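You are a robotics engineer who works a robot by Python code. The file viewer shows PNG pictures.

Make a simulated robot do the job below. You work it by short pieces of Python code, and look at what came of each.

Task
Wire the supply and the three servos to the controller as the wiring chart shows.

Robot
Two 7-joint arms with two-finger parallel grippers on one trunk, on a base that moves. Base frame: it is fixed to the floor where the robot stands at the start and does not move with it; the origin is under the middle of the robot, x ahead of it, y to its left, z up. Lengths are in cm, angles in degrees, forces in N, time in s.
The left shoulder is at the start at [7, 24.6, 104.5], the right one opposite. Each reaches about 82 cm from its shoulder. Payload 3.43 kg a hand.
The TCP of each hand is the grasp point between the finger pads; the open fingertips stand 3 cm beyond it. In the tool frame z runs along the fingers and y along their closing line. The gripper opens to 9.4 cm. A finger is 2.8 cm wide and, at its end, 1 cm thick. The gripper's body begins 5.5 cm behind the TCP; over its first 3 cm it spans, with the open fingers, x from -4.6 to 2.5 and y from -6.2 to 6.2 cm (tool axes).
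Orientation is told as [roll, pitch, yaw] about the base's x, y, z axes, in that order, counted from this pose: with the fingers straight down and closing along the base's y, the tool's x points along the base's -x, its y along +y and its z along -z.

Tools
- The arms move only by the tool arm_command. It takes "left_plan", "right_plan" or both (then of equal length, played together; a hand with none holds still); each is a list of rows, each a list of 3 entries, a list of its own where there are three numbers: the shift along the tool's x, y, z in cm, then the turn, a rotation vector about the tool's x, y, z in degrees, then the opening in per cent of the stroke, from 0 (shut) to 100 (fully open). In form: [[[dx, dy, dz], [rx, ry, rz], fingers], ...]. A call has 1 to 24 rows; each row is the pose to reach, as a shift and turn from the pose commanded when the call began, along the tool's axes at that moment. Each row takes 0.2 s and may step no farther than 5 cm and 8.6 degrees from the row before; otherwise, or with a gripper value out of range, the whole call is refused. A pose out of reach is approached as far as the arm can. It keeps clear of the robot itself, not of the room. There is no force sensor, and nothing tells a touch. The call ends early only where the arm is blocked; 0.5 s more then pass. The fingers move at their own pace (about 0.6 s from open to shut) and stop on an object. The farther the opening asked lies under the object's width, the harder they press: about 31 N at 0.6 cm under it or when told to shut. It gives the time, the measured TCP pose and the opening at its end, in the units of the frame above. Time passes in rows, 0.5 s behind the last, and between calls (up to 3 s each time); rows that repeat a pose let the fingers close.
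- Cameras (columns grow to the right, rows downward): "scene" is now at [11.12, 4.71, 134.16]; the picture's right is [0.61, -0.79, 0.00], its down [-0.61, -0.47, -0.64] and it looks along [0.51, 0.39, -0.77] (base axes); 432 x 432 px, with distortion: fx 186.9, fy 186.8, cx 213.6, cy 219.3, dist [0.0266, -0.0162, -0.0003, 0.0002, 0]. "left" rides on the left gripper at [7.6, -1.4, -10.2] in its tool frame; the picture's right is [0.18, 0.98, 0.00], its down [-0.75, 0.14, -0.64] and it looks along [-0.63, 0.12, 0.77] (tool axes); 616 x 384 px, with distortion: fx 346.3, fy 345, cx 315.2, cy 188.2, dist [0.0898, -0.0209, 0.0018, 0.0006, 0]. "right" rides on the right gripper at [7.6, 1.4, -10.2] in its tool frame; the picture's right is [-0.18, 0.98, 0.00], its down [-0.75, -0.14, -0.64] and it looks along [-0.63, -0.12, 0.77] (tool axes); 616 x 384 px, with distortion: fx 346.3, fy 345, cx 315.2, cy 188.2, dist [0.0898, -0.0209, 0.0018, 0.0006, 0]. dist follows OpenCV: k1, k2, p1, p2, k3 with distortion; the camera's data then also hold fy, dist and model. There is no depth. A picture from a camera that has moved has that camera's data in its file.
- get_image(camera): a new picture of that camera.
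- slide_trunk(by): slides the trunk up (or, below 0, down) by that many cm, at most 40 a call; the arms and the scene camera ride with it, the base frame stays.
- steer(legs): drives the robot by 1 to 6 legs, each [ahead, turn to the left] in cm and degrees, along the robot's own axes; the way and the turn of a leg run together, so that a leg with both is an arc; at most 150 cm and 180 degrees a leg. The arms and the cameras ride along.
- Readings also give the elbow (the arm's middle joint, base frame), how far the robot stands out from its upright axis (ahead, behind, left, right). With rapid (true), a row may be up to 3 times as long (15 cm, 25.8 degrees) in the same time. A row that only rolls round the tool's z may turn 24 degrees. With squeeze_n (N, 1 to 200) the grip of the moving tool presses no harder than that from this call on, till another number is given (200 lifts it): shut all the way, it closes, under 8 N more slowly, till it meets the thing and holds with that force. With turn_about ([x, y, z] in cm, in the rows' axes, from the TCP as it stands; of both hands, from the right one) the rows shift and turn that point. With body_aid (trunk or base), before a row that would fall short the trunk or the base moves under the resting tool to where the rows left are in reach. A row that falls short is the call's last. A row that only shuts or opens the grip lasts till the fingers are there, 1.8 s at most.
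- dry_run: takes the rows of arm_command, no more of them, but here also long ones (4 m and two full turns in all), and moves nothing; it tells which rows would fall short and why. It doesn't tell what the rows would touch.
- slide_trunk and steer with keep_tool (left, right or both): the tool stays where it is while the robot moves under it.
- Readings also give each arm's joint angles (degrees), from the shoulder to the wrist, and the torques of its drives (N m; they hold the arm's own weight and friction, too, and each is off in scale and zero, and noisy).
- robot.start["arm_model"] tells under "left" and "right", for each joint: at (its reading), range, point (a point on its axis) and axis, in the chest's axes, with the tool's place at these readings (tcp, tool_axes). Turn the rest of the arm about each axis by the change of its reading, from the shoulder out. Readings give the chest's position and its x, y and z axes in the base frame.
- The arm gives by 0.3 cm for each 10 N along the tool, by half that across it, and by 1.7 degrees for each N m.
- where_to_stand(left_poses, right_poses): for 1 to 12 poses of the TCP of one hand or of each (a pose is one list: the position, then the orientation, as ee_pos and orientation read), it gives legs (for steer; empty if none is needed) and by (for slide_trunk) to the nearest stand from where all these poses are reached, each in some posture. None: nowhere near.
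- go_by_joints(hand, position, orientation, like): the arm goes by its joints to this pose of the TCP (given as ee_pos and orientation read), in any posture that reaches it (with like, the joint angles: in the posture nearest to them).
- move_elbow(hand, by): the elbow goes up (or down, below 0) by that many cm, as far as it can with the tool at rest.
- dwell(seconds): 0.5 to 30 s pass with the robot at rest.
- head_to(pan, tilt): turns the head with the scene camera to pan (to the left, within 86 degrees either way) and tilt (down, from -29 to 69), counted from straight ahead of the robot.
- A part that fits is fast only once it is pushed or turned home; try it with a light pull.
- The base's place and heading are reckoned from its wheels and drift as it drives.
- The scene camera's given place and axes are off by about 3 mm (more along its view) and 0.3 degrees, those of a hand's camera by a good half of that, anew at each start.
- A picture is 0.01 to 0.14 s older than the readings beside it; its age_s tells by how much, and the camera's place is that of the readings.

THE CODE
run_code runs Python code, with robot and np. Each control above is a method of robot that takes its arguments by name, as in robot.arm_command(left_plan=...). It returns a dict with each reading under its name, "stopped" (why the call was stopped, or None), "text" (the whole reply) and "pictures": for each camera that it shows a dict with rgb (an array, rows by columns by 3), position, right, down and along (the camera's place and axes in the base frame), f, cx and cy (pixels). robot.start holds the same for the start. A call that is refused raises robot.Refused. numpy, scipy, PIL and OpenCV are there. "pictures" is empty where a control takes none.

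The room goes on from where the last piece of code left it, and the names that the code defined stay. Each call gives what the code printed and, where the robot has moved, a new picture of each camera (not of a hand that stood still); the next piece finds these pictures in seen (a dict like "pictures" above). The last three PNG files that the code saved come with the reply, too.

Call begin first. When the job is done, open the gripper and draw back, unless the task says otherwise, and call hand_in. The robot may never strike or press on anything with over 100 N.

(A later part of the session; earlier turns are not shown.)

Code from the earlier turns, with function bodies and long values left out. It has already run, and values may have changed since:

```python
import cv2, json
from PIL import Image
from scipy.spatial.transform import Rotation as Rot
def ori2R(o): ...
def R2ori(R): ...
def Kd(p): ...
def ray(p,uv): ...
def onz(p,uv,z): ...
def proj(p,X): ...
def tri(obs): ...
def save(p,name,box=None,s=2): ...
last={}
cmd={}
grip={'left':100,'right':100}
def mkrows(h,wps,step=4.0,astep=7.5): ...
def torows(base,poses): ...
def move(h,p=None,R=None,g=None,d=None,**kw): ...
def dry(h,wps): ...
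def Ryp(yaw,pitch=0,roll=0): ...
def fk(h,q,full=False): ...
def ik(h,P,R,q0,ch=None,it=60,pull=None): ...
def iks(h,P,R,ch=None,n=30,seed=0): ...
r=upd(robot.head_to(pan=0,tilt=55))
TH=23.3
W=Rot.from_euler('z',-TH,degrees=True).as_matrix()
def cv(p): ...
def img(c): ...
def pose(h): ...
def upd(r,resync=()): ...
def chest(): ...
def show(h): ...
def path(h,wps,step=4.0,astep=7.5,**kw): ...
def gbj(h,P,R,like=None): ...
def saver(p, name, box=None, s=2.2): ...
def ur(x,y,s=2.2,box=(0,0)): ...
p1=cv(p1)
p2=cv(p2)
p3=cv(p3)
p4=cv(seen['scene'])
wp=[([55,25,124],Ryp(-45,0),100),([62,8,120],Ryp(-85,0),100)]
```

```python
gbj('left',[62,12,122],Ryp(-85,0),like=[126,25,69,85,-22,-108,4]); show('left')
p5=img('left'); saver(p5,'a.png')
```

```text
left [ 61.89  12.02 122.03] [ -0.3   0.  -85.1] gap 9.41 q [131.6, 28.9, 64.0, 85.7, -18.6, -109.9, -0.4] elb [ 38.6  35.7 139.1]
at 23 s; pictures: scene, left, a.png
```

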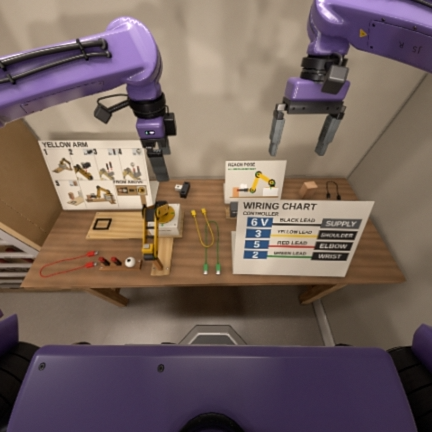

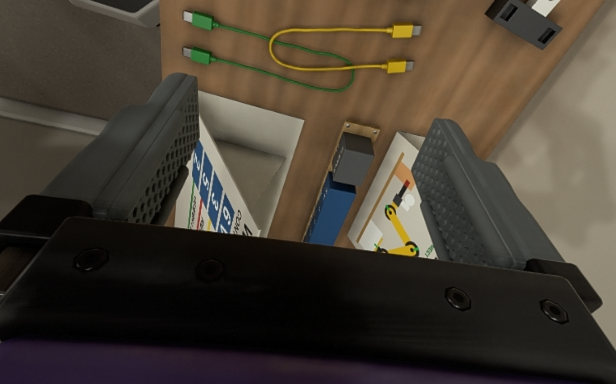

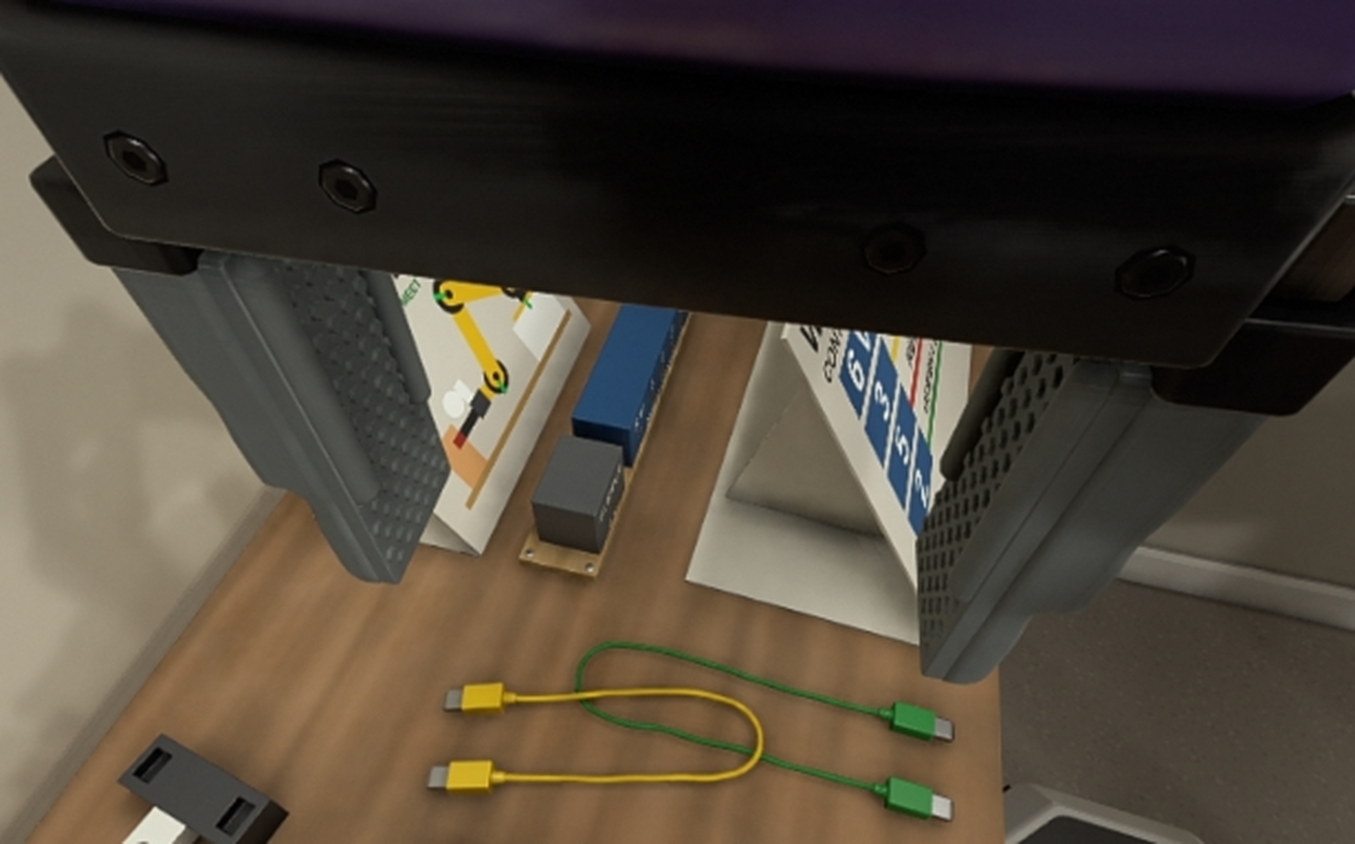

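```python
for n,uv,z in [('foot BL',(687,580),80.2),('gusset',(727,497),80.3),('board FL',(596,576),80.5),('board BL',(520,560),80.5),('g1 tip',(953,729),80.5),('g1 rear',(890,717),80.5),('g2 tip',(951,808),80.5),('g2 rear',(886,793),80.5),('y1 tip',(445,700),80.5),('y1 rear',(503,697),80.5),('y2 tip',(430,777),80.5),('y2 rear',(492,776),80.5),('edge',(1001,800),80),('edge',(998,700),80)]:
    print(n,onz(p5,ur(*uv),z).round(2))
print('board FL',tri([(p5,ur(596,576)),(p3,ur(456,600))]))
print('y2 tip',tri([(p5,ur(430,777)),(p3,ur(236,569))]))
print('supply top FL',tri([(p5,ur(586,520)),(p3,ur(463,571))]))
print('supply top BL',tri([(p5,ur(532,505)),(p3,ur(460,508))]))
print('chart TL',tri([(p3,ur(390,675)),(p5,ur(783,337))]))
wp=[([45,5,115],Ryp(-20,0),100),([42,1,100],Ryp(0,-15),100),([42,1,87],Ryp(0,-15),100)]
print(dry('left',wp))
for s in iks('left',[42,1,87],Ryp(0,-15)): print(s)
```

```text
foot BL [65.39 -8.6  80.2 ]
gusset [ 64.08 -16.89  80.3 ]
board FL [72.1  -6.91 80.5 ]
board BL [78.17 -6.67 80.5 ]
g1 tip [45.94 -2.69 80.5 ]
g1 rear [49.92 -2.3  80.5 ]
g2 tip [46.   2.2 80.5]
g2 rear [49.84  2.48 80.5 ]
y1 tip [78.86  4.62 80.5 ]
y1 rear [75.2   3.44 80.5 ]
y2 tip [77.57  9.24 80.5 ]
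y2 rear [73.85  8.2  80.5 ]
edge [42.93  0.67 80.  ]
edge [42.96 -5.74 80.  ]
board FL (array([72.30250012, -7.17318253, 80.01622015]), [array([0.5, 0.2]), array([ 0. , -0.5])])
y2 tip (array([77.90391497,  9.06777339, 79.69467461]), [array([0.4, 0.2]), array([ 0. , -0.3])])
supply top FL (array([73.02911852, -8.66667198, 85.12924974]), [array([-0.9, -0.5]), array([0., 1.])])
supply top BL (array([77.53175271, -8.77163713, 85.40681516]), [array([0.8, 0.4]), array([-0. , -0.9])])
chart TL (array([ 61.5461367,  -8.9540969, 106.2198084]), [array([ 0.1, -1.6]), array([1.2, 0.5])])
every row is in reach
(21.0, array([  48.,   27.,   91.,  123.,   -6.,  119., -126.]), array([ 38.,  35., 104.]))
(21.0, array([ 94.,  13.,  56., 123., -99., -80., 143.]), array([ 46.,  28., 123.]))
(21.0, array([ 91.,  15.,  57., 123., -99., -82., 143.]), array([ 46.,  29., 121.]))
(21.0, array([ 90.,  16.,  59., 123.,  32.,  84., -86.]), array([ 46.,  30., 121.]))
(21.0, array([101.,   8.,  51., 123.,  43.,  71., -74.]), array([ 46.,  26., 126.]))
(21.0, array([  51.,   27.,   89.,  123.,   -3.,  117., -123.]), array([ 39.,  35., 105.]))
(21.0, array([  16.,   20.,  116.,  123., -120., -135.,  119.]), array([27., 31., 96.]))
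(21.0, array([  58.,   26.,   83.,  123.,    3.,  112., -117.]), array([ 40.,  34., 108.]))
(17.0, array([115.,  -6.,  42., 123.,  55.,  52., -59.]), array([ 44.,  19., 133.]))
(16.0, array([116.,  -7.,  42., 124.,  56.,  51., -58.]), array([ 44.,  19., 133.]))
(11.0, array([ -12.,   -1.,  135.,  123., -153., -130.,   85.]), array([14., 22., 94.]))
(8.0, array([123., -15.,  39., 123.,  61.,  40., -50.]), array([ 42.,  15., 136.]))
(5.0, array([-17.,  -6., 138., 123., -70., 127., 167.]), array([11., 20., 94.]))
(1.0, array([   8.,   15.,  122.,  123.,  -49.,  137., -171.]), array([23., 30., 94.]))
at 23 s; pictures: scene
```

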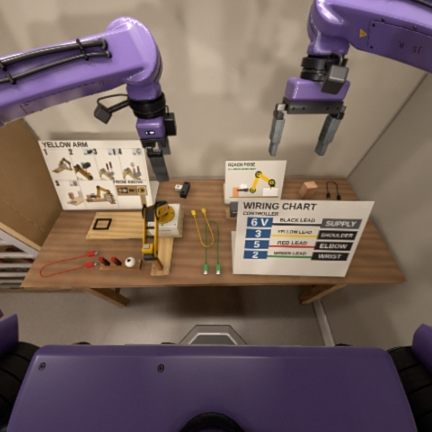

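```python
wp=[([45,5,115],Ryp(-20,0),100),([42,2,100],Ryp(0,-12),100)]
path('left',wp); show('left'); p6=img('left')
move('left',[43,1,87],Ryp(0,-12)); show('left'); p7=img('left')
saver(p6,'a.png'); saver(p7,'b.png')
```

```text
left [ 42.34   1.97 100.08] [  0.1 -12.2   0. ] gap 9.41 q [156.2, -9.4, 45.2, 132.5, -45.7, -28.1, 100.8] elb [ 30.6  17.6 147.6]
left [43.19  0.79 86.96] [  0.2 -12.2  -0. ] gap 9.41 q [117.4, -6.6, 41.0, 121.0, -92.7, -45.8, 140.1] elb [ 43.6  18.9 133.7]
at 30 s; pictures: scene, left, a.png, b.png
```

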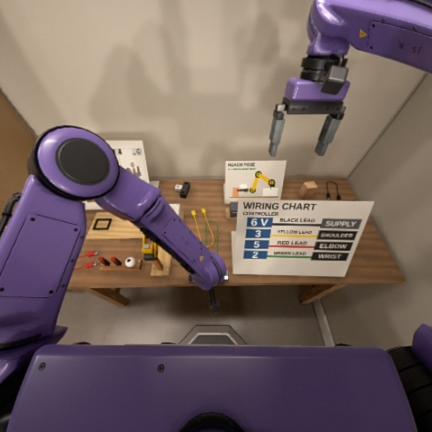

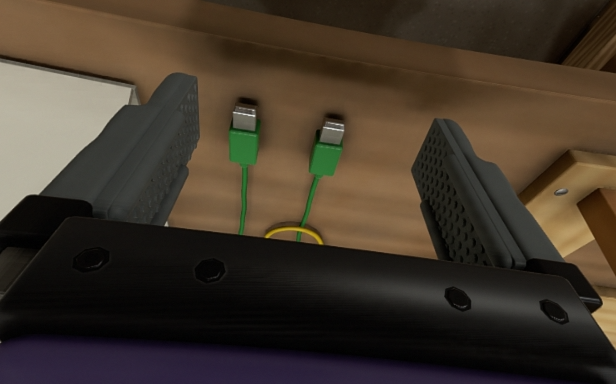

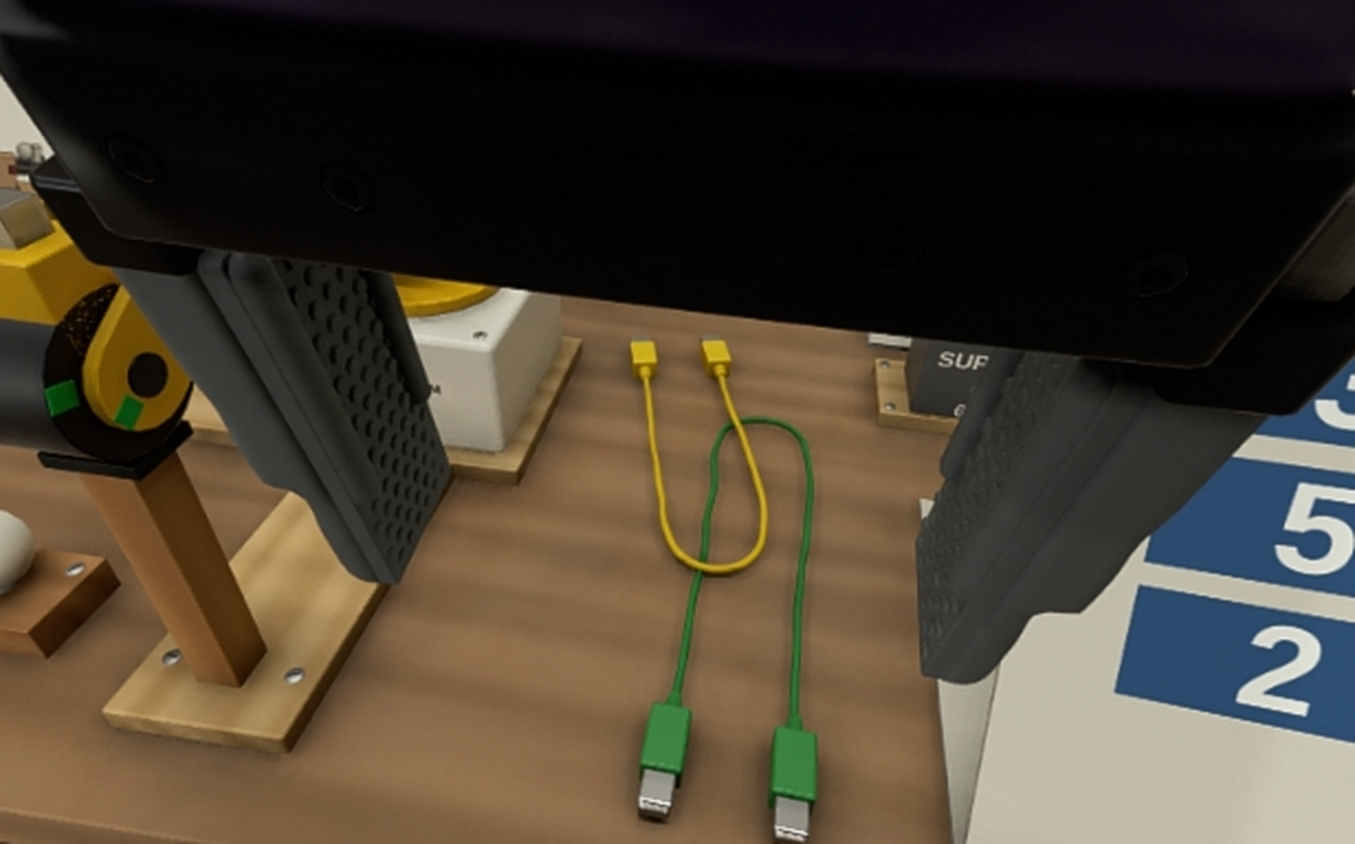

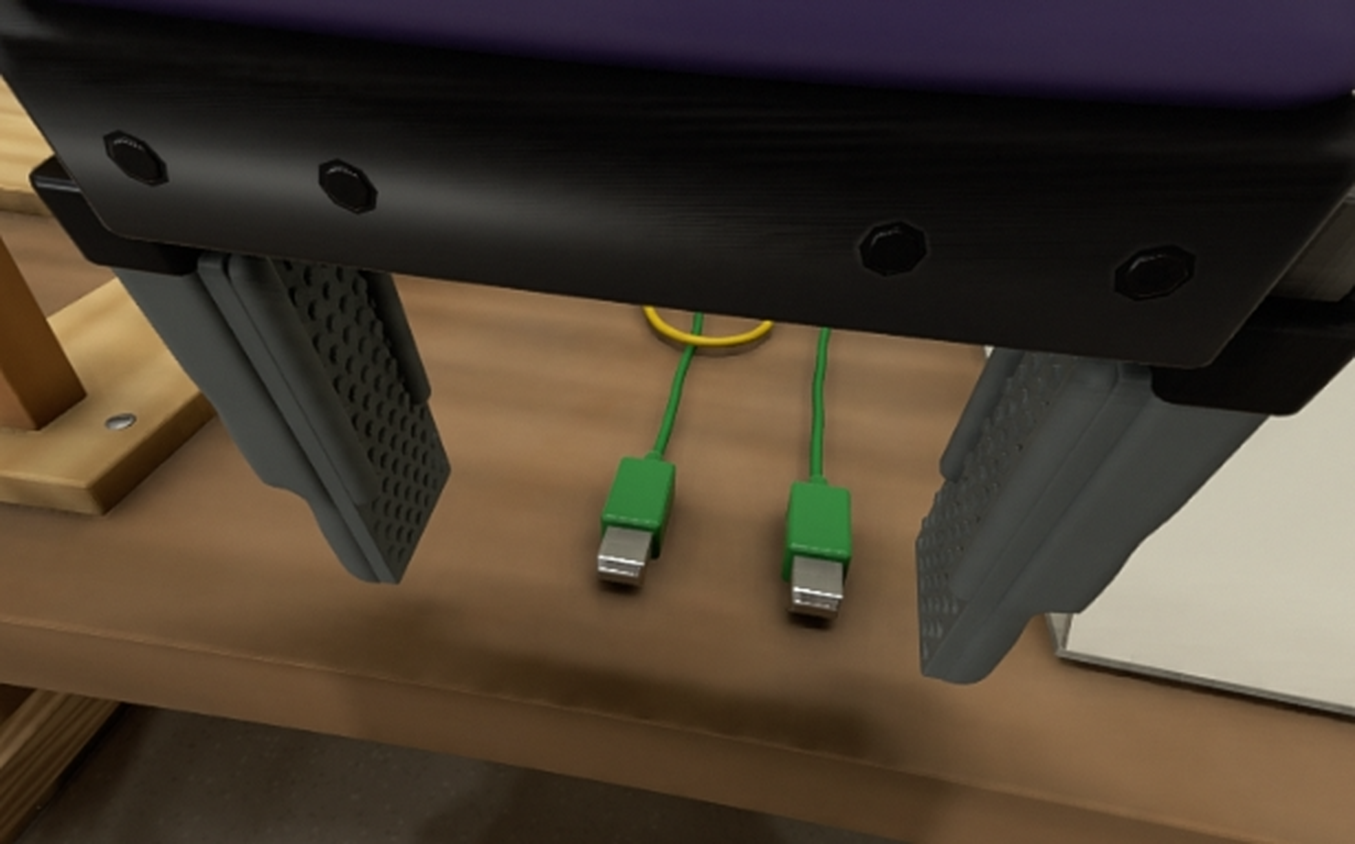

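```python
saver(p7,'a.png',(260,190,400,295),10)
saver(p6,'b.png',(270,300,390,384),10)
```

```text
at 30 s; pictures: a.png, b.png
```

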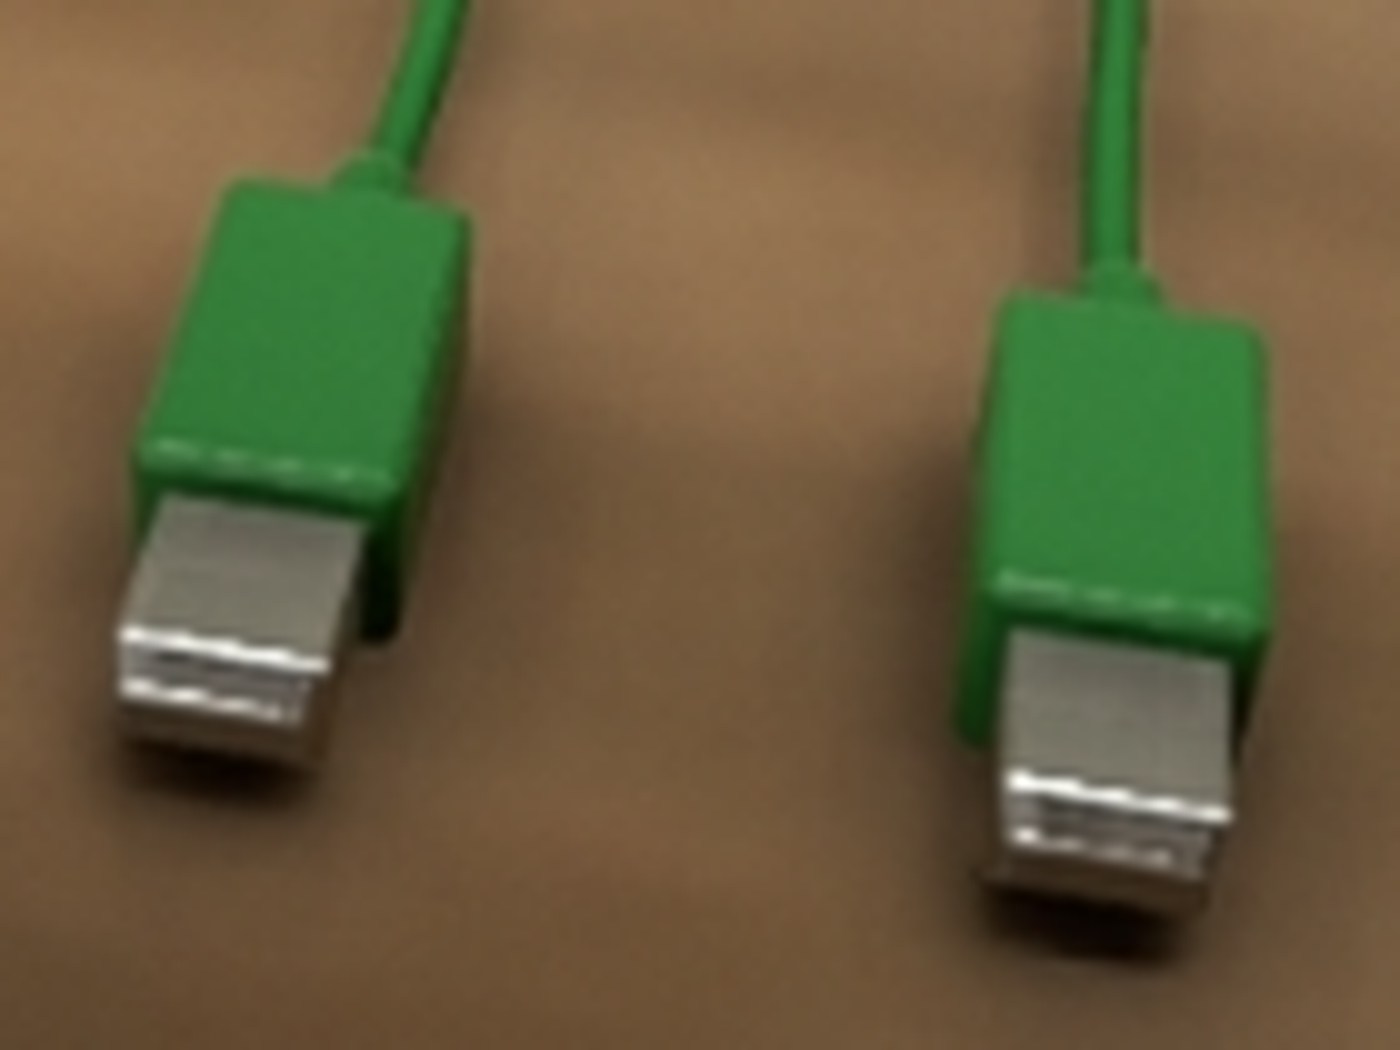

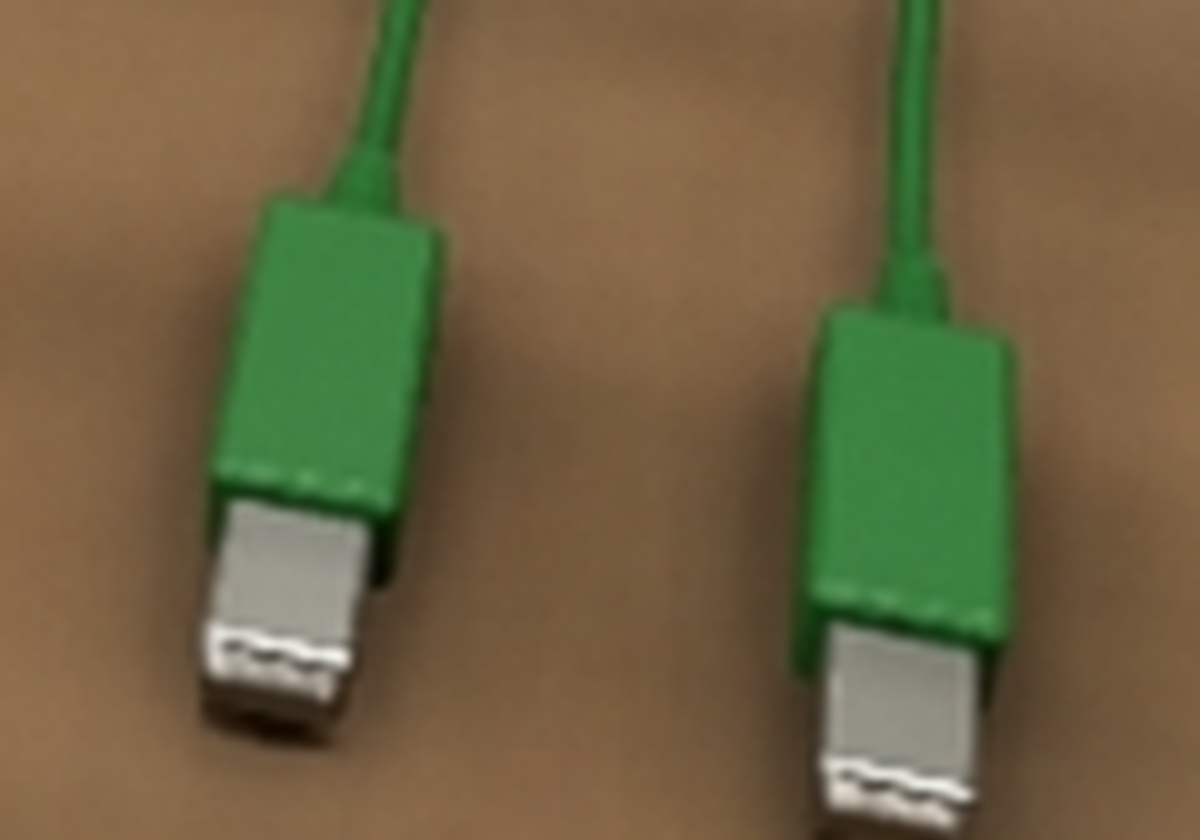

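```python
A=lambda x,y: ur(x,y,10,(260,190)); B=lambda x,y: ur(x,y,10,(270,300))
for n,a,b in [('rearL',(1003,290),(826,305)),('rearR',(1266,322),(1014,340)),('frontL',(978,585),(806,595)),('frontR',(1272,628),(1008,633)),('tipL',(1003,775),(825,762)),('tipR',(1230,815),(973,793)),('tiprootL',(1010,630),(830,622)),('botL',(955,740),(793,675)),
 ('2rearL',(226,178),(268,196)),('2rearR',(470,210),(443,228)),('2frontL',(135,450),(212,470)),('2frontR',(402,488),(400,505)),('2tipL',(118,632),(205,628)),('2tipR',(330,665),(352,657)),('2botR',(397,640),(388,585))]:
    X,e=tri([(p7,A(*a)),(p6,B(*b))]); print(n,X.round(2),e)
```

```text
rearL [49.69 -1.78 81.46] [array([-0.8, -0.1]), array([0.5, 0.1])]
rearR [49.67 -3.34 81.52] [array([-0.8, -0.1]), array([0.5, 0.1])]
frontL [47.23 -1.76 81.41] [array([-0.9, -0.1]), array([0.6, 0.1])]
frontR [47.28 -3.35 81.38] [array([-0.7, -0.1]), array([0.4, 0.1])]
tipL [46.13 -1.99 81.14] [array([-1.1, -0.1]), array([0.7, 0.1])]
tipR [46.18 -3.16 81.07] [array([-0.5, -0.1]), array([0.3, 0.1])]
tiprootL [47.22 -1.99 81.11] [array([-1. , -0.1]), array([0.6, 0.1])]
botL [47.27 -1.81 80.08] [array([-0.9, -0.1]), array([0.6, 0.1])]
2rearL [49.68  3.03 81.47] [array([-1.1,  0.1]), array([ 0.7, -0.1])]
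2rearR [49.69  1.5  81.48] [array([-0.9,  0. ]), array([ 0.6, -0. ])]
2frontL [47.21  3.01 81.47] [array([-1.1,  0.2]), array([ 0.7, -0.2])]
2frontR [47.25  1.48 81.45] [array([-0.9,  0.1]), array([ 0.6, -0.1])]
2tipL [46.14  2.85 81.14] [array([-1.1,  0.2]), array([ 0.8, -0.2])]
2tipR [46.18  1.67 81.1 ] [array([-1. ,  0.1]), array([ 0.7, -0.1])]
2botR [47.28  1.49 80.15] [array([-0.5,  0. ]), array([ 0.3, -0.1])]
at 30 s; pictures: none, as the robot has not moved
```

```python
path('left',[([42,2,100],Ryp(0,-12),100),([48,12,118],Ryp(-40,0),100),([55,15,124],Ryp(-70,0),100)]); show('left')
save(p4,'a.png',(0,100,432,360),3.2)
for uv in [(317,305),(330,343)]: print('wall',onz(p4,uv,0).round(1))
print('leg',onz(p4,(300,305),0),onz(p4,(127,306),0))
print('table corners',onz(p4,(404,282),80),onz(p4,(22,287),80),onz(p4,(346,178),80),onz(p4,(200,178),80))
print('black',onz(p4,(329,198),80.5),onz(p4,(338,198),80.5),onz(p4,(332,182),80.5))
print('red',onz(p4,(94,253),80.5),onz(p4,(90,265),80.5),onz(p4,(41,272),80.5))
```

```text
left [ 55.28  15.01 123.98] [  0.3  -0.2 -69.9] gap 9.41 q [136.8, 41.3, 68.4, 102.1, -16.5, -115.4, 24.6] elb [ 34.5  41.2 138.5]
wall [ 49.6 -77.5   0. ]
wall [ 26.1 -78.4   0. ]
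leg [ 49.75155903 -64.9419488    0.        ] [50.70059663 63.66305629  0.        ]
table corners [ 42.79568164 -71.97213638  80.        ] [42.76414055 70.36689413 80.        ] [ 99.08894158 -73.57633576  80.        ] [100.4080159    6.22790763  80.        ]
black [ 84.37750801 -58.73168665  80.5       ] [ 84.30724386 -63.17293729  80.5       ] [ 95.62448402 -64.41434392  80.5       ]
red [55.91475556 48.196265   80.5       ] [50.79925292 47.94570201 80.5       ] [48.23882002 65.67656911 80.5       ]
at 34 s; pictures: scene, left, a.png
```

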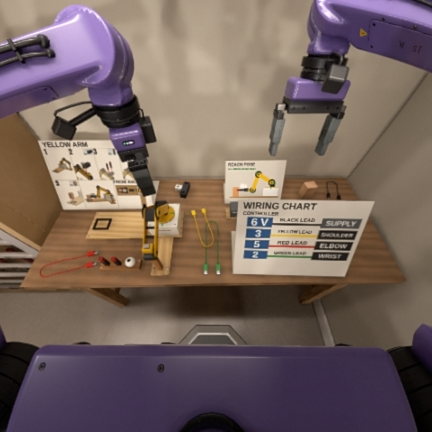

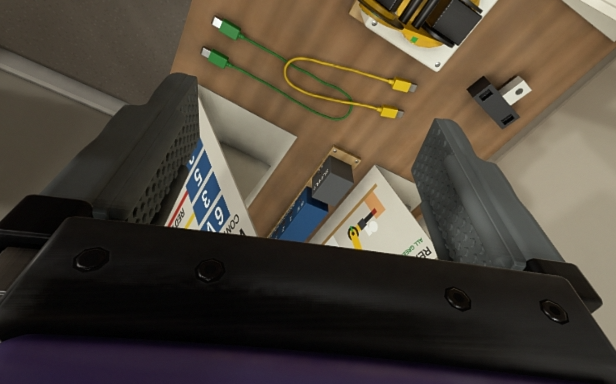

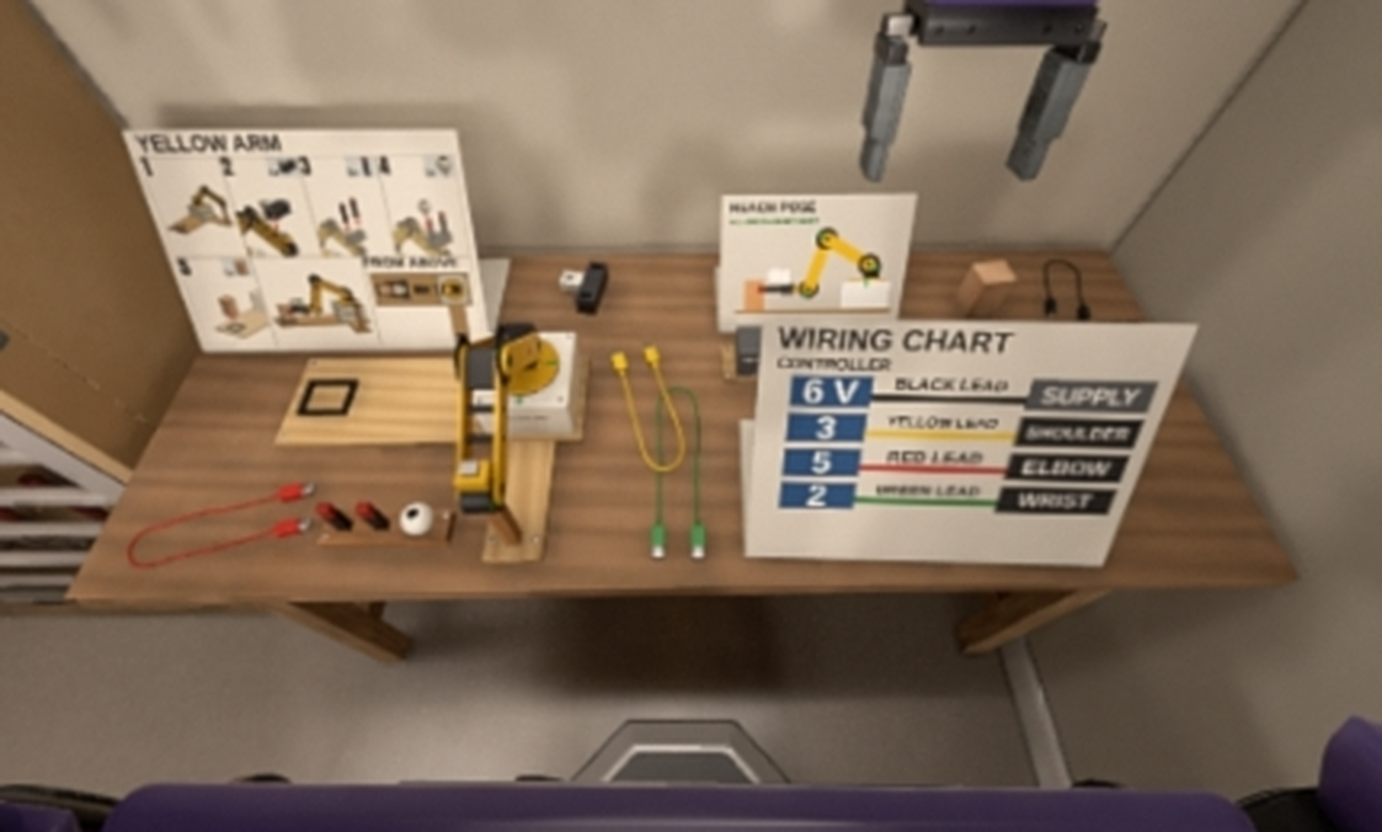

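```python
def stand(u,v,hd,z): return np.array([u,v,z],float),Rot.from_euler('z',hd,degrees=True).as_matrix()
sl=np.array([0.503,-0.02,0.864]); sl/=np.linalg.norm(sl)
wd=np.array([0.033,1,0]); wd-=sl*(wd@sl); wd/=np.linalg.norm(wd)
Rch=np.stack([wd,np.cross(-sl,wd),-sl],1); print(R2ori(Rch))
top=np.array([60.95,-30.1,106.1])
ch=stand(25,-14,0,122)
for P in (top-2.5*sl, top+6*sl, top+[0,0,22]):
    print(P); 
    for s in iks('left',P,Rch,ch,n=20)[:6]: print('  ',s)
print('right park')
for s in iks('right',[42,-56,105],Ryp(0),ch,n=20): print('  ',s)
```

```text
[-30.22619119   0.16828719 -91.98812309]
[ 59.69244026 -30.04999762 103.93989739]
   (11.0, array([  93.,  -12.,   84.,   67.,  -18., -113.,   23.]), array([ 60.,   2., 123.]))
   (10.0, array([  99.,  -13.,   77.,   67.,  -12., -107.,   16.]), array([ 59.,   1., 126.]))
   (10.0, array([ 79., -13., 100.,  67.,  57., 130., 124.]), array([ 59.,   1., 117.]))
   (6.0, array([111., -17.,  63.,  67.,   2., -98.,   4.]), array([ 58.,  -1., 130.]))
   (6.0, array([109., -17.,  65.,  67., 119.,  99., 125.]), array([ 58.,  -0., 130.]))
   (6.0, array([110., -17.,  64.,  67., 121.,  99., 124.]), array([ 58.,  -0., 130.]))
[ 63.96814337 -30.2200057  111.28424626]
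   (6.0, array([  96.,  -17.,   93.,   52.,   -8., -134.,   31.]), array([ 59.,  -1., 125.]))
   (4.0, array([ 112.,  -19.,   68.,   52.,   11., -119.,   12.]), array([ 57.,  -2., 131.]))
   (3.0, array([114., -20.,  64.,  52., 117., 117., 111.]), array([ 56.,  -2., 132.]))
   (2.0, array([ 115.,  -21.,   64.,   52.,   16., -117.,    9.]), array([ 56.,  -2., 132.]))
   (2.0, array([116., -21.,  62.,  52., 119., 117., 110.]), array([ 56.,  -2., 132.]))
   (1.0, array([ 117.,  -22.,   59.,   52.,   20., -116.,    6.]), array([ 56.,  -3., 133.]))
[ 60.95 -30.1  128.1 ]
   (2.0, array([ 118.,  -21.,   94.,   40.,   32., -159.,   54.]), array([ 55.,  -3., 135.]))
   (1.0, array([ 127.,  -22.,   76.,   40.,   42., -150.,   39.]), array([ 53.,  -3., 137.]))
   (1.0, array([116., -21.,  98.,  40.,  65., 163.,  93.]), array([ 55.,  -3., 134.]))
right park
at 34 s; pictures: none, as the robot has not moved
```

```python
ch=stand(24,-11,-25,122)
for P in (top-2.5*sl, top+6*sl, top+[0,0,22]):
    print(P); 
    for s in iks('left',P,Rch,ch,n=20)[:5]: print('  ',s)
print('right park'); print(chest()[0])
for P,R in (([32,-36,85],Ryp(0)),([36,-34,100],Ryp(0,-30))):
  for s in iks('right',P,R,None,n=20): print('  ',s)
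  print(dry('right',[([45,-28,124],Ryp(0),100),([34,-34,110],Ryp(0),100),(P,R,100)]))
```

```text
[ 59.69244026 -30.04999762 103.93989739]
   (44.0, array([  89.,   21.,   89.,   91.,  -28., -106.,   35.]), array([ 69.,   3., 121.]))
   (41.0, array([103.,  18.,  72.,  91., -19., -93.,  23.]), array([ 69.,   2., 128.]))
   (34.0, array([117.,  11.,  55.,  91.,  -4., -82.,   7.]), array([ 66.,   0., 134.]))
   (32.0, array([120.,   9.,  52.,  91.,  -0., -80.,   4.]), array([ 65.,  -0., 135.]))
   (31.0, array([117.,  12.,  56.,  91., 128.,  82., 141.]), array([ 66.,   0., 134.]))
[ 63.96814337 -30.2200057  111.28424626]
   (38.0, array([ 117.,   15.,   64.,   81.,   -0., -101.,   17.]), array([ 67.,   2., 134.]))
   (37.0, array([  88.,   18.,  102.,   81.,  -18., -127.,   47.]), array([ 69.,   2., 122.]))
   (37.0, array([118.,  14.,  62.,  81., 120., 100., 133.]), array([ 66.,   2., 134.]))
   (35.0, array([122.,  12.,  57.,  81.,   6., -98.,  11.]), array([ 65.,   1., 136.]))
   (33.0, array([125.,  10.,  52.,  82., 131.,  96., 129.]), array([ 64.,   0., 137.]))
[ 60.95 -30.1  128.1 ]
   (35.0, array([ 131.,   12.,   70.,   73.,   24., -124.,   34.]), array([ 62.,   2., 140.]))
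   (34.0, array([133.,  11.,  67.,  73., 121., 123., 127.]), array([ 62.,   2., 141.]))
   (27.0, array([ 143.,    5.,   52.,   73.,   38., -120.,   21.]), array([ 58.,   1., 144.]))
   (21.0, array([ 108.,   13.,  103.,   73.,   11., -143.,   65.]), array([ 67.,   0., 132.]))
   (21.0, array([ 149.,   -0.,   41.,   73.,   48., -121.,   14.]), array([ 55.,  -1., 146.]))
right park
[ 10.11809997  -0.22012056 122.36      ]
   (2.0, array([   2.,  108.,  125.,  142.,   41.,   52., -137.]), array([ 18., -53., 129.]))
   (2.0, array([ 119.,  135.,   25.,  142., -106.,  -99.,   52.]), array([  1., -46., 111.]))
   (2.0, array([ 148.,   54.,  -29.,  142.,   39.,   33., -110.]), array([ 27., -49., 134.]))
   (2.0, array([  64.,  106.,   68.,  142., -108.,  -67.,   63.]), array([ 11., -53., 124.]))
   (2.0, array([ 107.,  121.,   32.,  142., -106.,  -86.,   56.]), array([  4., -50., 116.]))
   (2.0, array([133.,  32., -23., 142.,   6.,  19., -54.]), array([ 36., -41., 137.]))
   (2.0, array([ 102.,  118.,   35.,  142.,   26.,   82., -170.]), array([  5., -51., 117.]))
   (2.0, array([  78.,  108.,   55.,  142., -108.,  -71.,   62.]), array([  9., -53., 122.]))
   (2.0, array([  18.,  106.,  111.,  142.,   39.,   56., -142.]), array([ 16., -54., 128.]))
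   (1.0, array([119., 135.,  25., 142.,  13.,  99., 171.]), array([  1., -46., 111.]))
right hand would fall short: row 2, 3 (row 2: joint 4 at its end (1 is at the shoulder); short by 7.5 cm and 0.0 degrees; another posture of the arm reaches the last pose; with body_aid the robot looks for a place from which the rows are in reach)
right hand would fall short: row 2, 3 (row 2: joint 4 at its end (1 is at the shoulder); short by 7.5 cm and 0.0 degrees; the last pose is in reach with the trunk moved by -30.0 cm; with body_aid the robot looks for a place from which the rows are in reach)
at 34 s; pictures: scene
```

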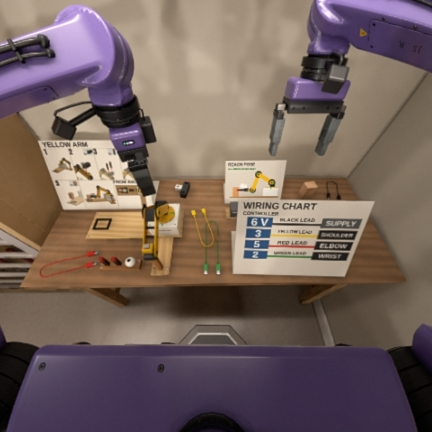

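```python
wp=[([47,-34,124],Ryp(0),100),([41,-42,105],Ryp(0),100),([34,-40,88],Ryp(0),100),([32,-37,78],Ryp(0),100)]
t=dry('right',wp); print(t)
if 'every row' in t:
    path('right',wp); show('right'); print(last['stands out'])
```

```text
every row is in reach
right [ 31.72 -36.9   77.82] [-0.1  0.   0.1] gap 9.39 q [122.1, 129.6, 12.9, 130.0, -117.4, -82.8, 47.3] elb [  3.2 -47.4 110.5]
[51.2, 27.2, 49.2, 55.2]
at 38 s; pictures: scene, right
```

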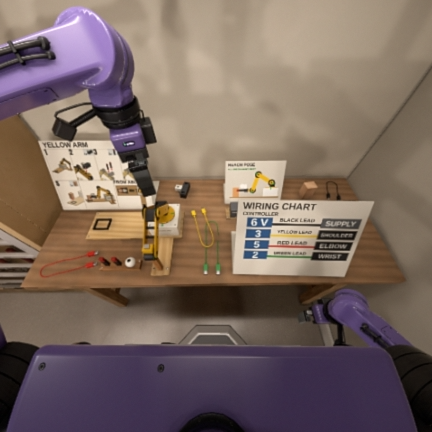

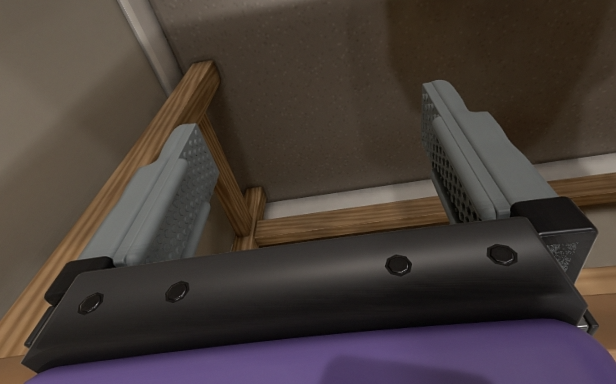

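```python
def base(): 
    x,y,h=last['robot x, y, heading']; c,Rc=chest(); return c.round(1), round(np.degrees(np.arctan2(Rc[1,0],Rc[0,0])),1)
print(base())
r=upd(robot.steer(legs=[[0,-37],[17.5,0],[0,13]]),['left','right']); print(base()); show('left'); show('right')
p8=img('left'); saver(p8,'a.png')
```

```text
(array([ 10.2,   0. , 122.6]), np.float64(-0.8))
(array([ 24.2, -11.4, 122.7]), np.float64(-25.4))
left [ 71.49 -16.54 123.98] [  0.4  -0.1 -94.5] gap 9.41 q [136.2, 41.4, 68.8, 102.2, -17.0, -115.4, 24.9] elb [ 63.9  16.2 138.7]
right [ 28.44 -53.77  77.84] [  0.1   0.  -24.6] gap 9.39 q [122.2, 129.4, 12.9, 130.0, -117.3, -82.7, 47.4] elb [ -2.2 -51.3 110.3]
at 42 s; pictures: scene, right, left, a.png
```

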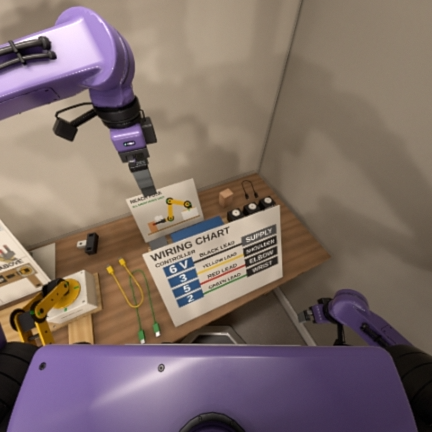

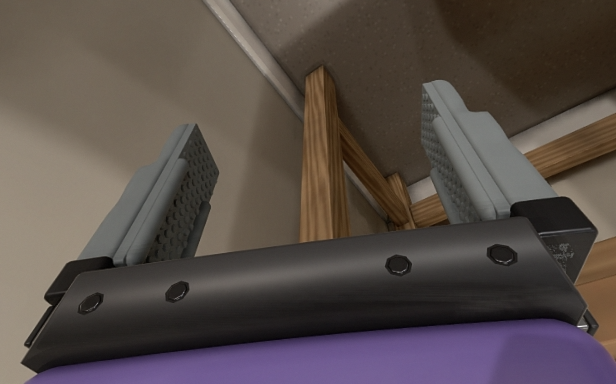

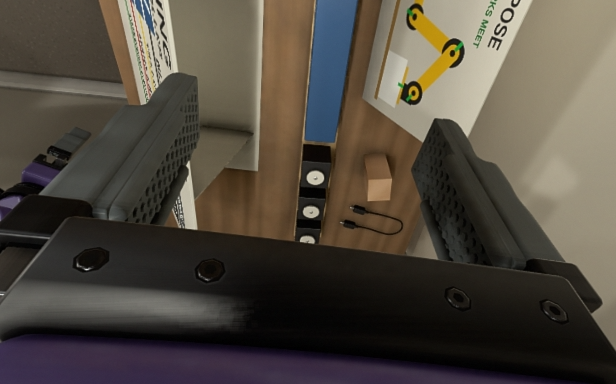

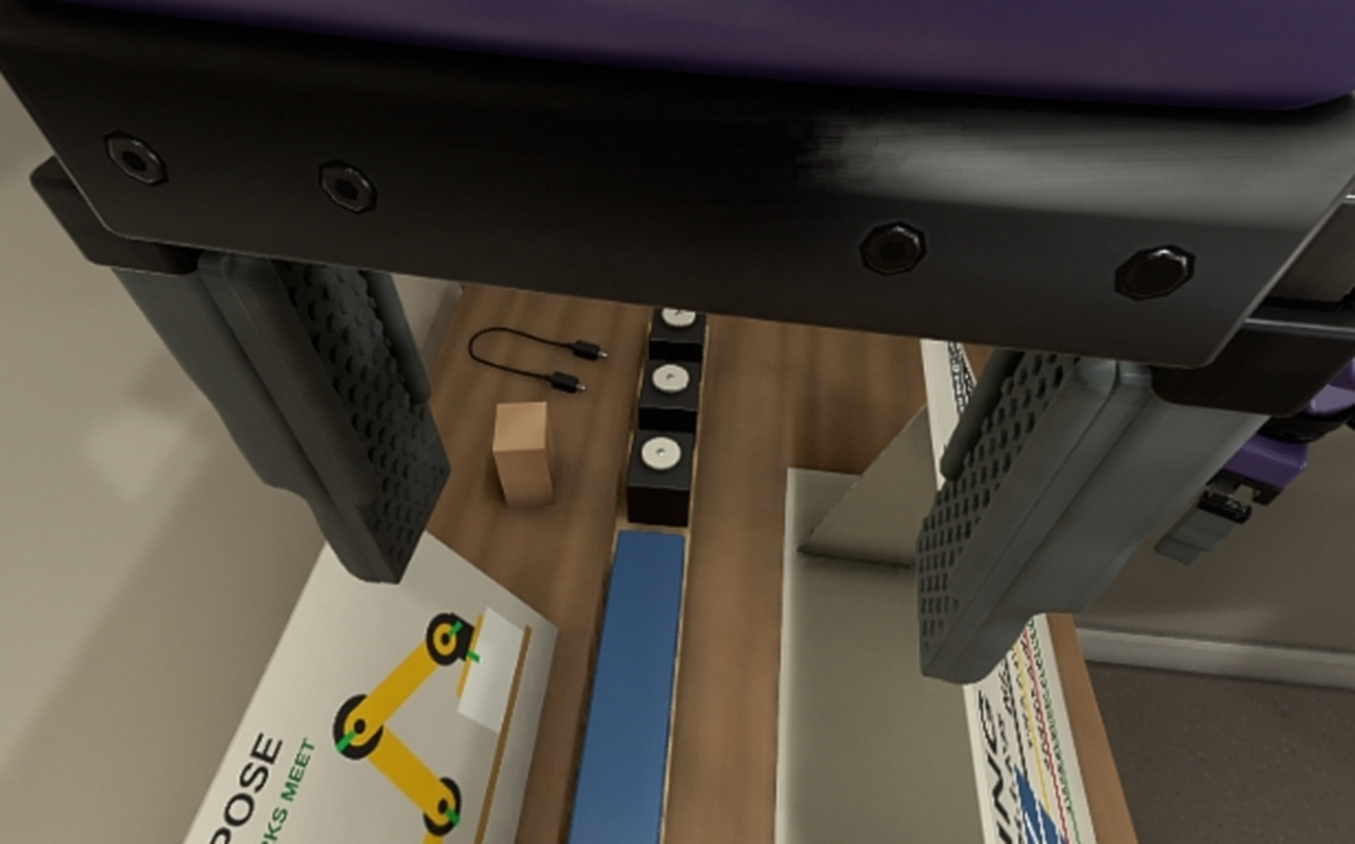

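```python
def overlay(p,name,segs,box=None,s=2.2,rot=True):
    im=np.rot90(p['rgb'],2).copy() if rot else p['rgb']
    im=Image.fromarray(im)
    if box: im=im.crop(box)
    b=box[:2] if box else (0,0)
    im=np.array(im.resize((int(im.width*s),int(im.height*s)),Image.LANCZOS))
    for sg in segs:
        sg=np.atleast_2d(np.array(sg,float))
        pts=sg if len(sg)==1 else np.concatenate([np.linspace(sg[i],sg[i+1],12) for i in range(len(sg)-1)])
        pts=pts[(pts-p['position'])@p['along']>2]
        if len(pts)==0: continue
        uv=proj(p,pts)
        if rot: uv=np.array([615,383])-uv
        uv=np.clip((uv-b+.5)*s-.5,-5000,5000)
        if len(sg)==1: cv2.drawMarker(im,tuple(np.round(uv[0]).astype(int).tolist()),(255,0,255),cv2.MARKER_CROSS,14,1)
        else: cv2.polylines(im,[np.round(uv).astype(np.int32)],False,(0,255,255),1,cv2.LINE_AA)
    Image.fromarray(im).save(name)
chartpts=np.array([[46.5,-8.2,80],[61.6,-8.95,106.1],[60.3,-51.2,106.1],[45,-50.6,80],[46.5,-8.2,80]])
wp=[(top+7*sl,Rch,60)]
t=dry('left',wp); print(t)
path('left',wp); show('left')
p9=img('left'); overlay(p9,'a.png',[chartpts,[top]])
overlay(p8,'b.png',[chartpts,[[72.2,-7.1,80.5],[72.4,-68.3,80.5]]])
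```

```text
every row is in reach
left [ 64.09 -29.98 112.05] [-30.2   0.2 -92.1] gap 5.64 q [113.1, 18.4, 69.7, 83.2, -3.7, -104.1, 21.6] elb [ 67.5   2.4 132.6]
at 44 s; pictures: scene, left, a.png, b.png
```

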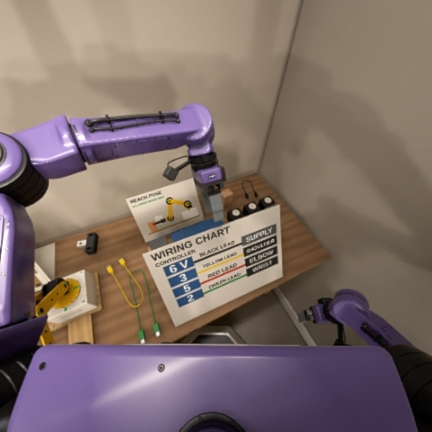

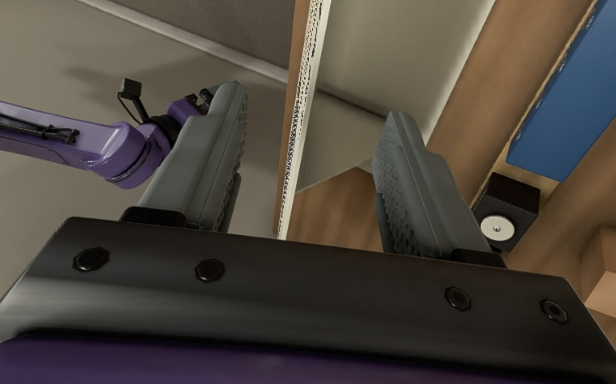

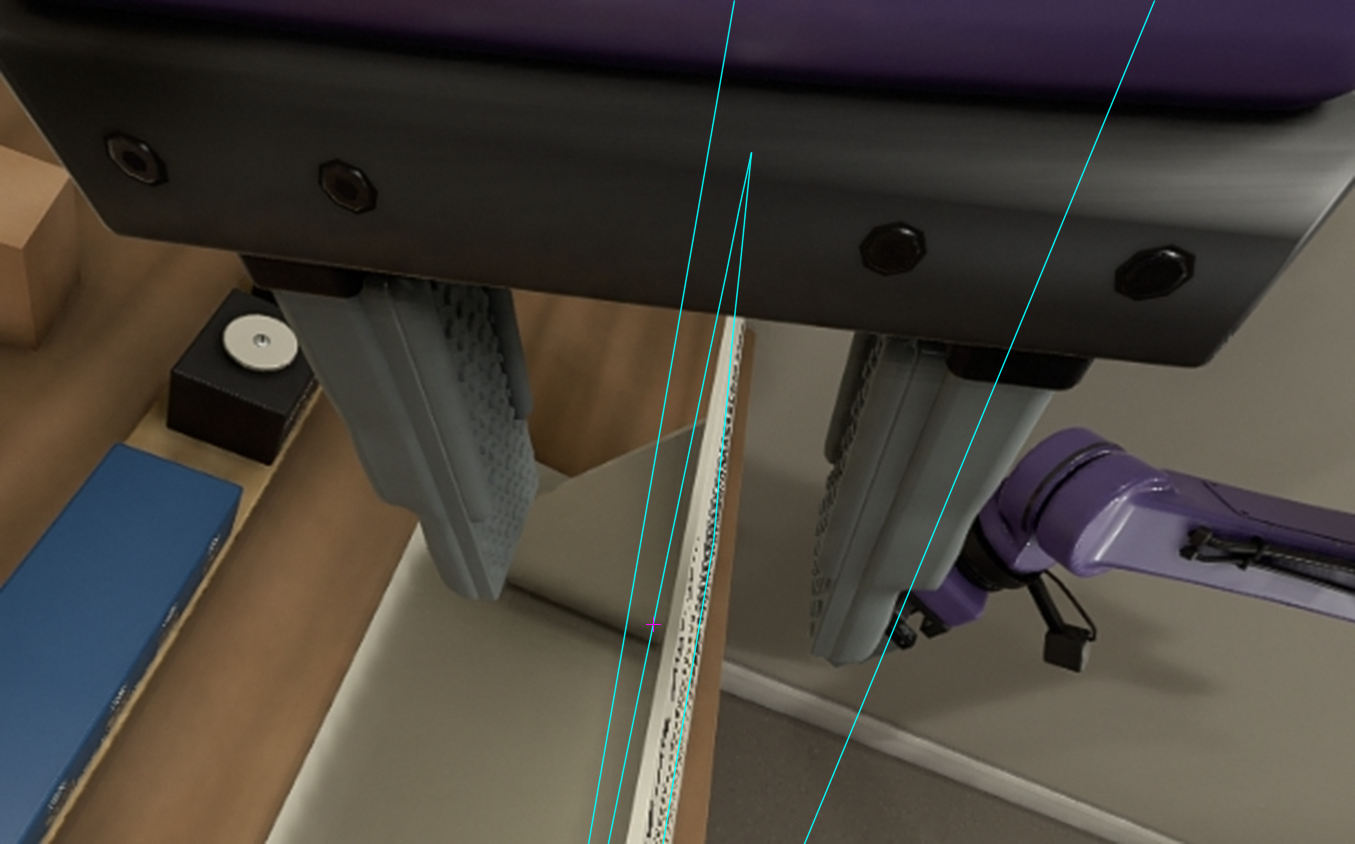

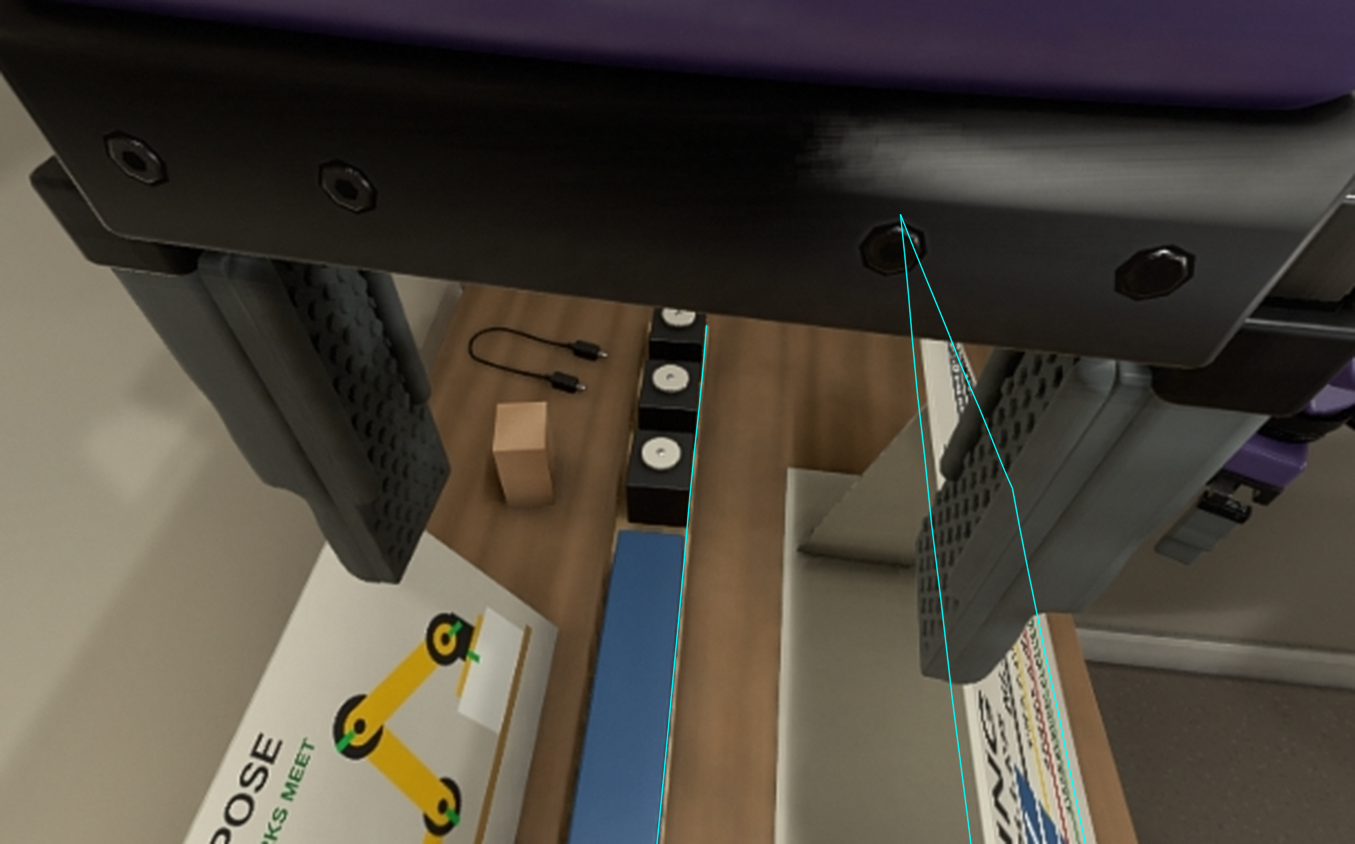

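```python
move('left',d=-0.3*Rch[:,1]); move('left',d=-9.5*sl,step=2.5); show('left')
pa=img('left')
r=move('left',g=0); show('left'); print(last['left_joint torques'])
chart_grasp=(cmd['left'][0].copy(),cmd['left'][1].copy()); chart_meas=pose('left'); chart_base=base()
pb=img('left'); sb=img('scene')
move('left',d=[0,0,0.8],step=0.2); show('left'); print(last['left_joint torques'])
pc=img('left')
save(np.vstack([np.hstack([np.rot90(x['rgb'],2) for x in (pa,pb)]),np.hstack([np.rot90(pc['rgb'],2),np.rot90(np.abs(pc['rgb'].astype(int)-pb['rgb']).clip(0,85).astype(np.uint8)*3,2)])]),'a.png',s=1.2)
```

```text
left [ 59.12 -29.92 103.98] [-30.2   0.1 -92.1] gap 5.64 q [106.6, 18.1, 67.4, 93.1, -17.1, -87.6, 19.1] elb [ 68.4   2.1 129.8]
left [ 59.13 -29.94 103.96] [-30.1   0.  -91.9] gap 0.72 q [106.6, 18.0, 67.4, 93.1, -17.3, -87.5, 19.1] elb [ 68.4   2.1 129.8]
[15.28, -0.05, 9.15, -1.35, 0.58, 0.23, -0.08]
left [ 59.27 -30.05 105.  ] [-30.1   0.  -91.9] gap 0.72 q [107.7, 18.0, 67.7, 92.8, -16.0, -88.6, 19.5] elb [ 68.6   1.9 130.5]
[16.11, 0.8, 10.14, -2.12, 0.9, 0.23, -0.08]
at 48 s; pictures: scene, left, a.png
```

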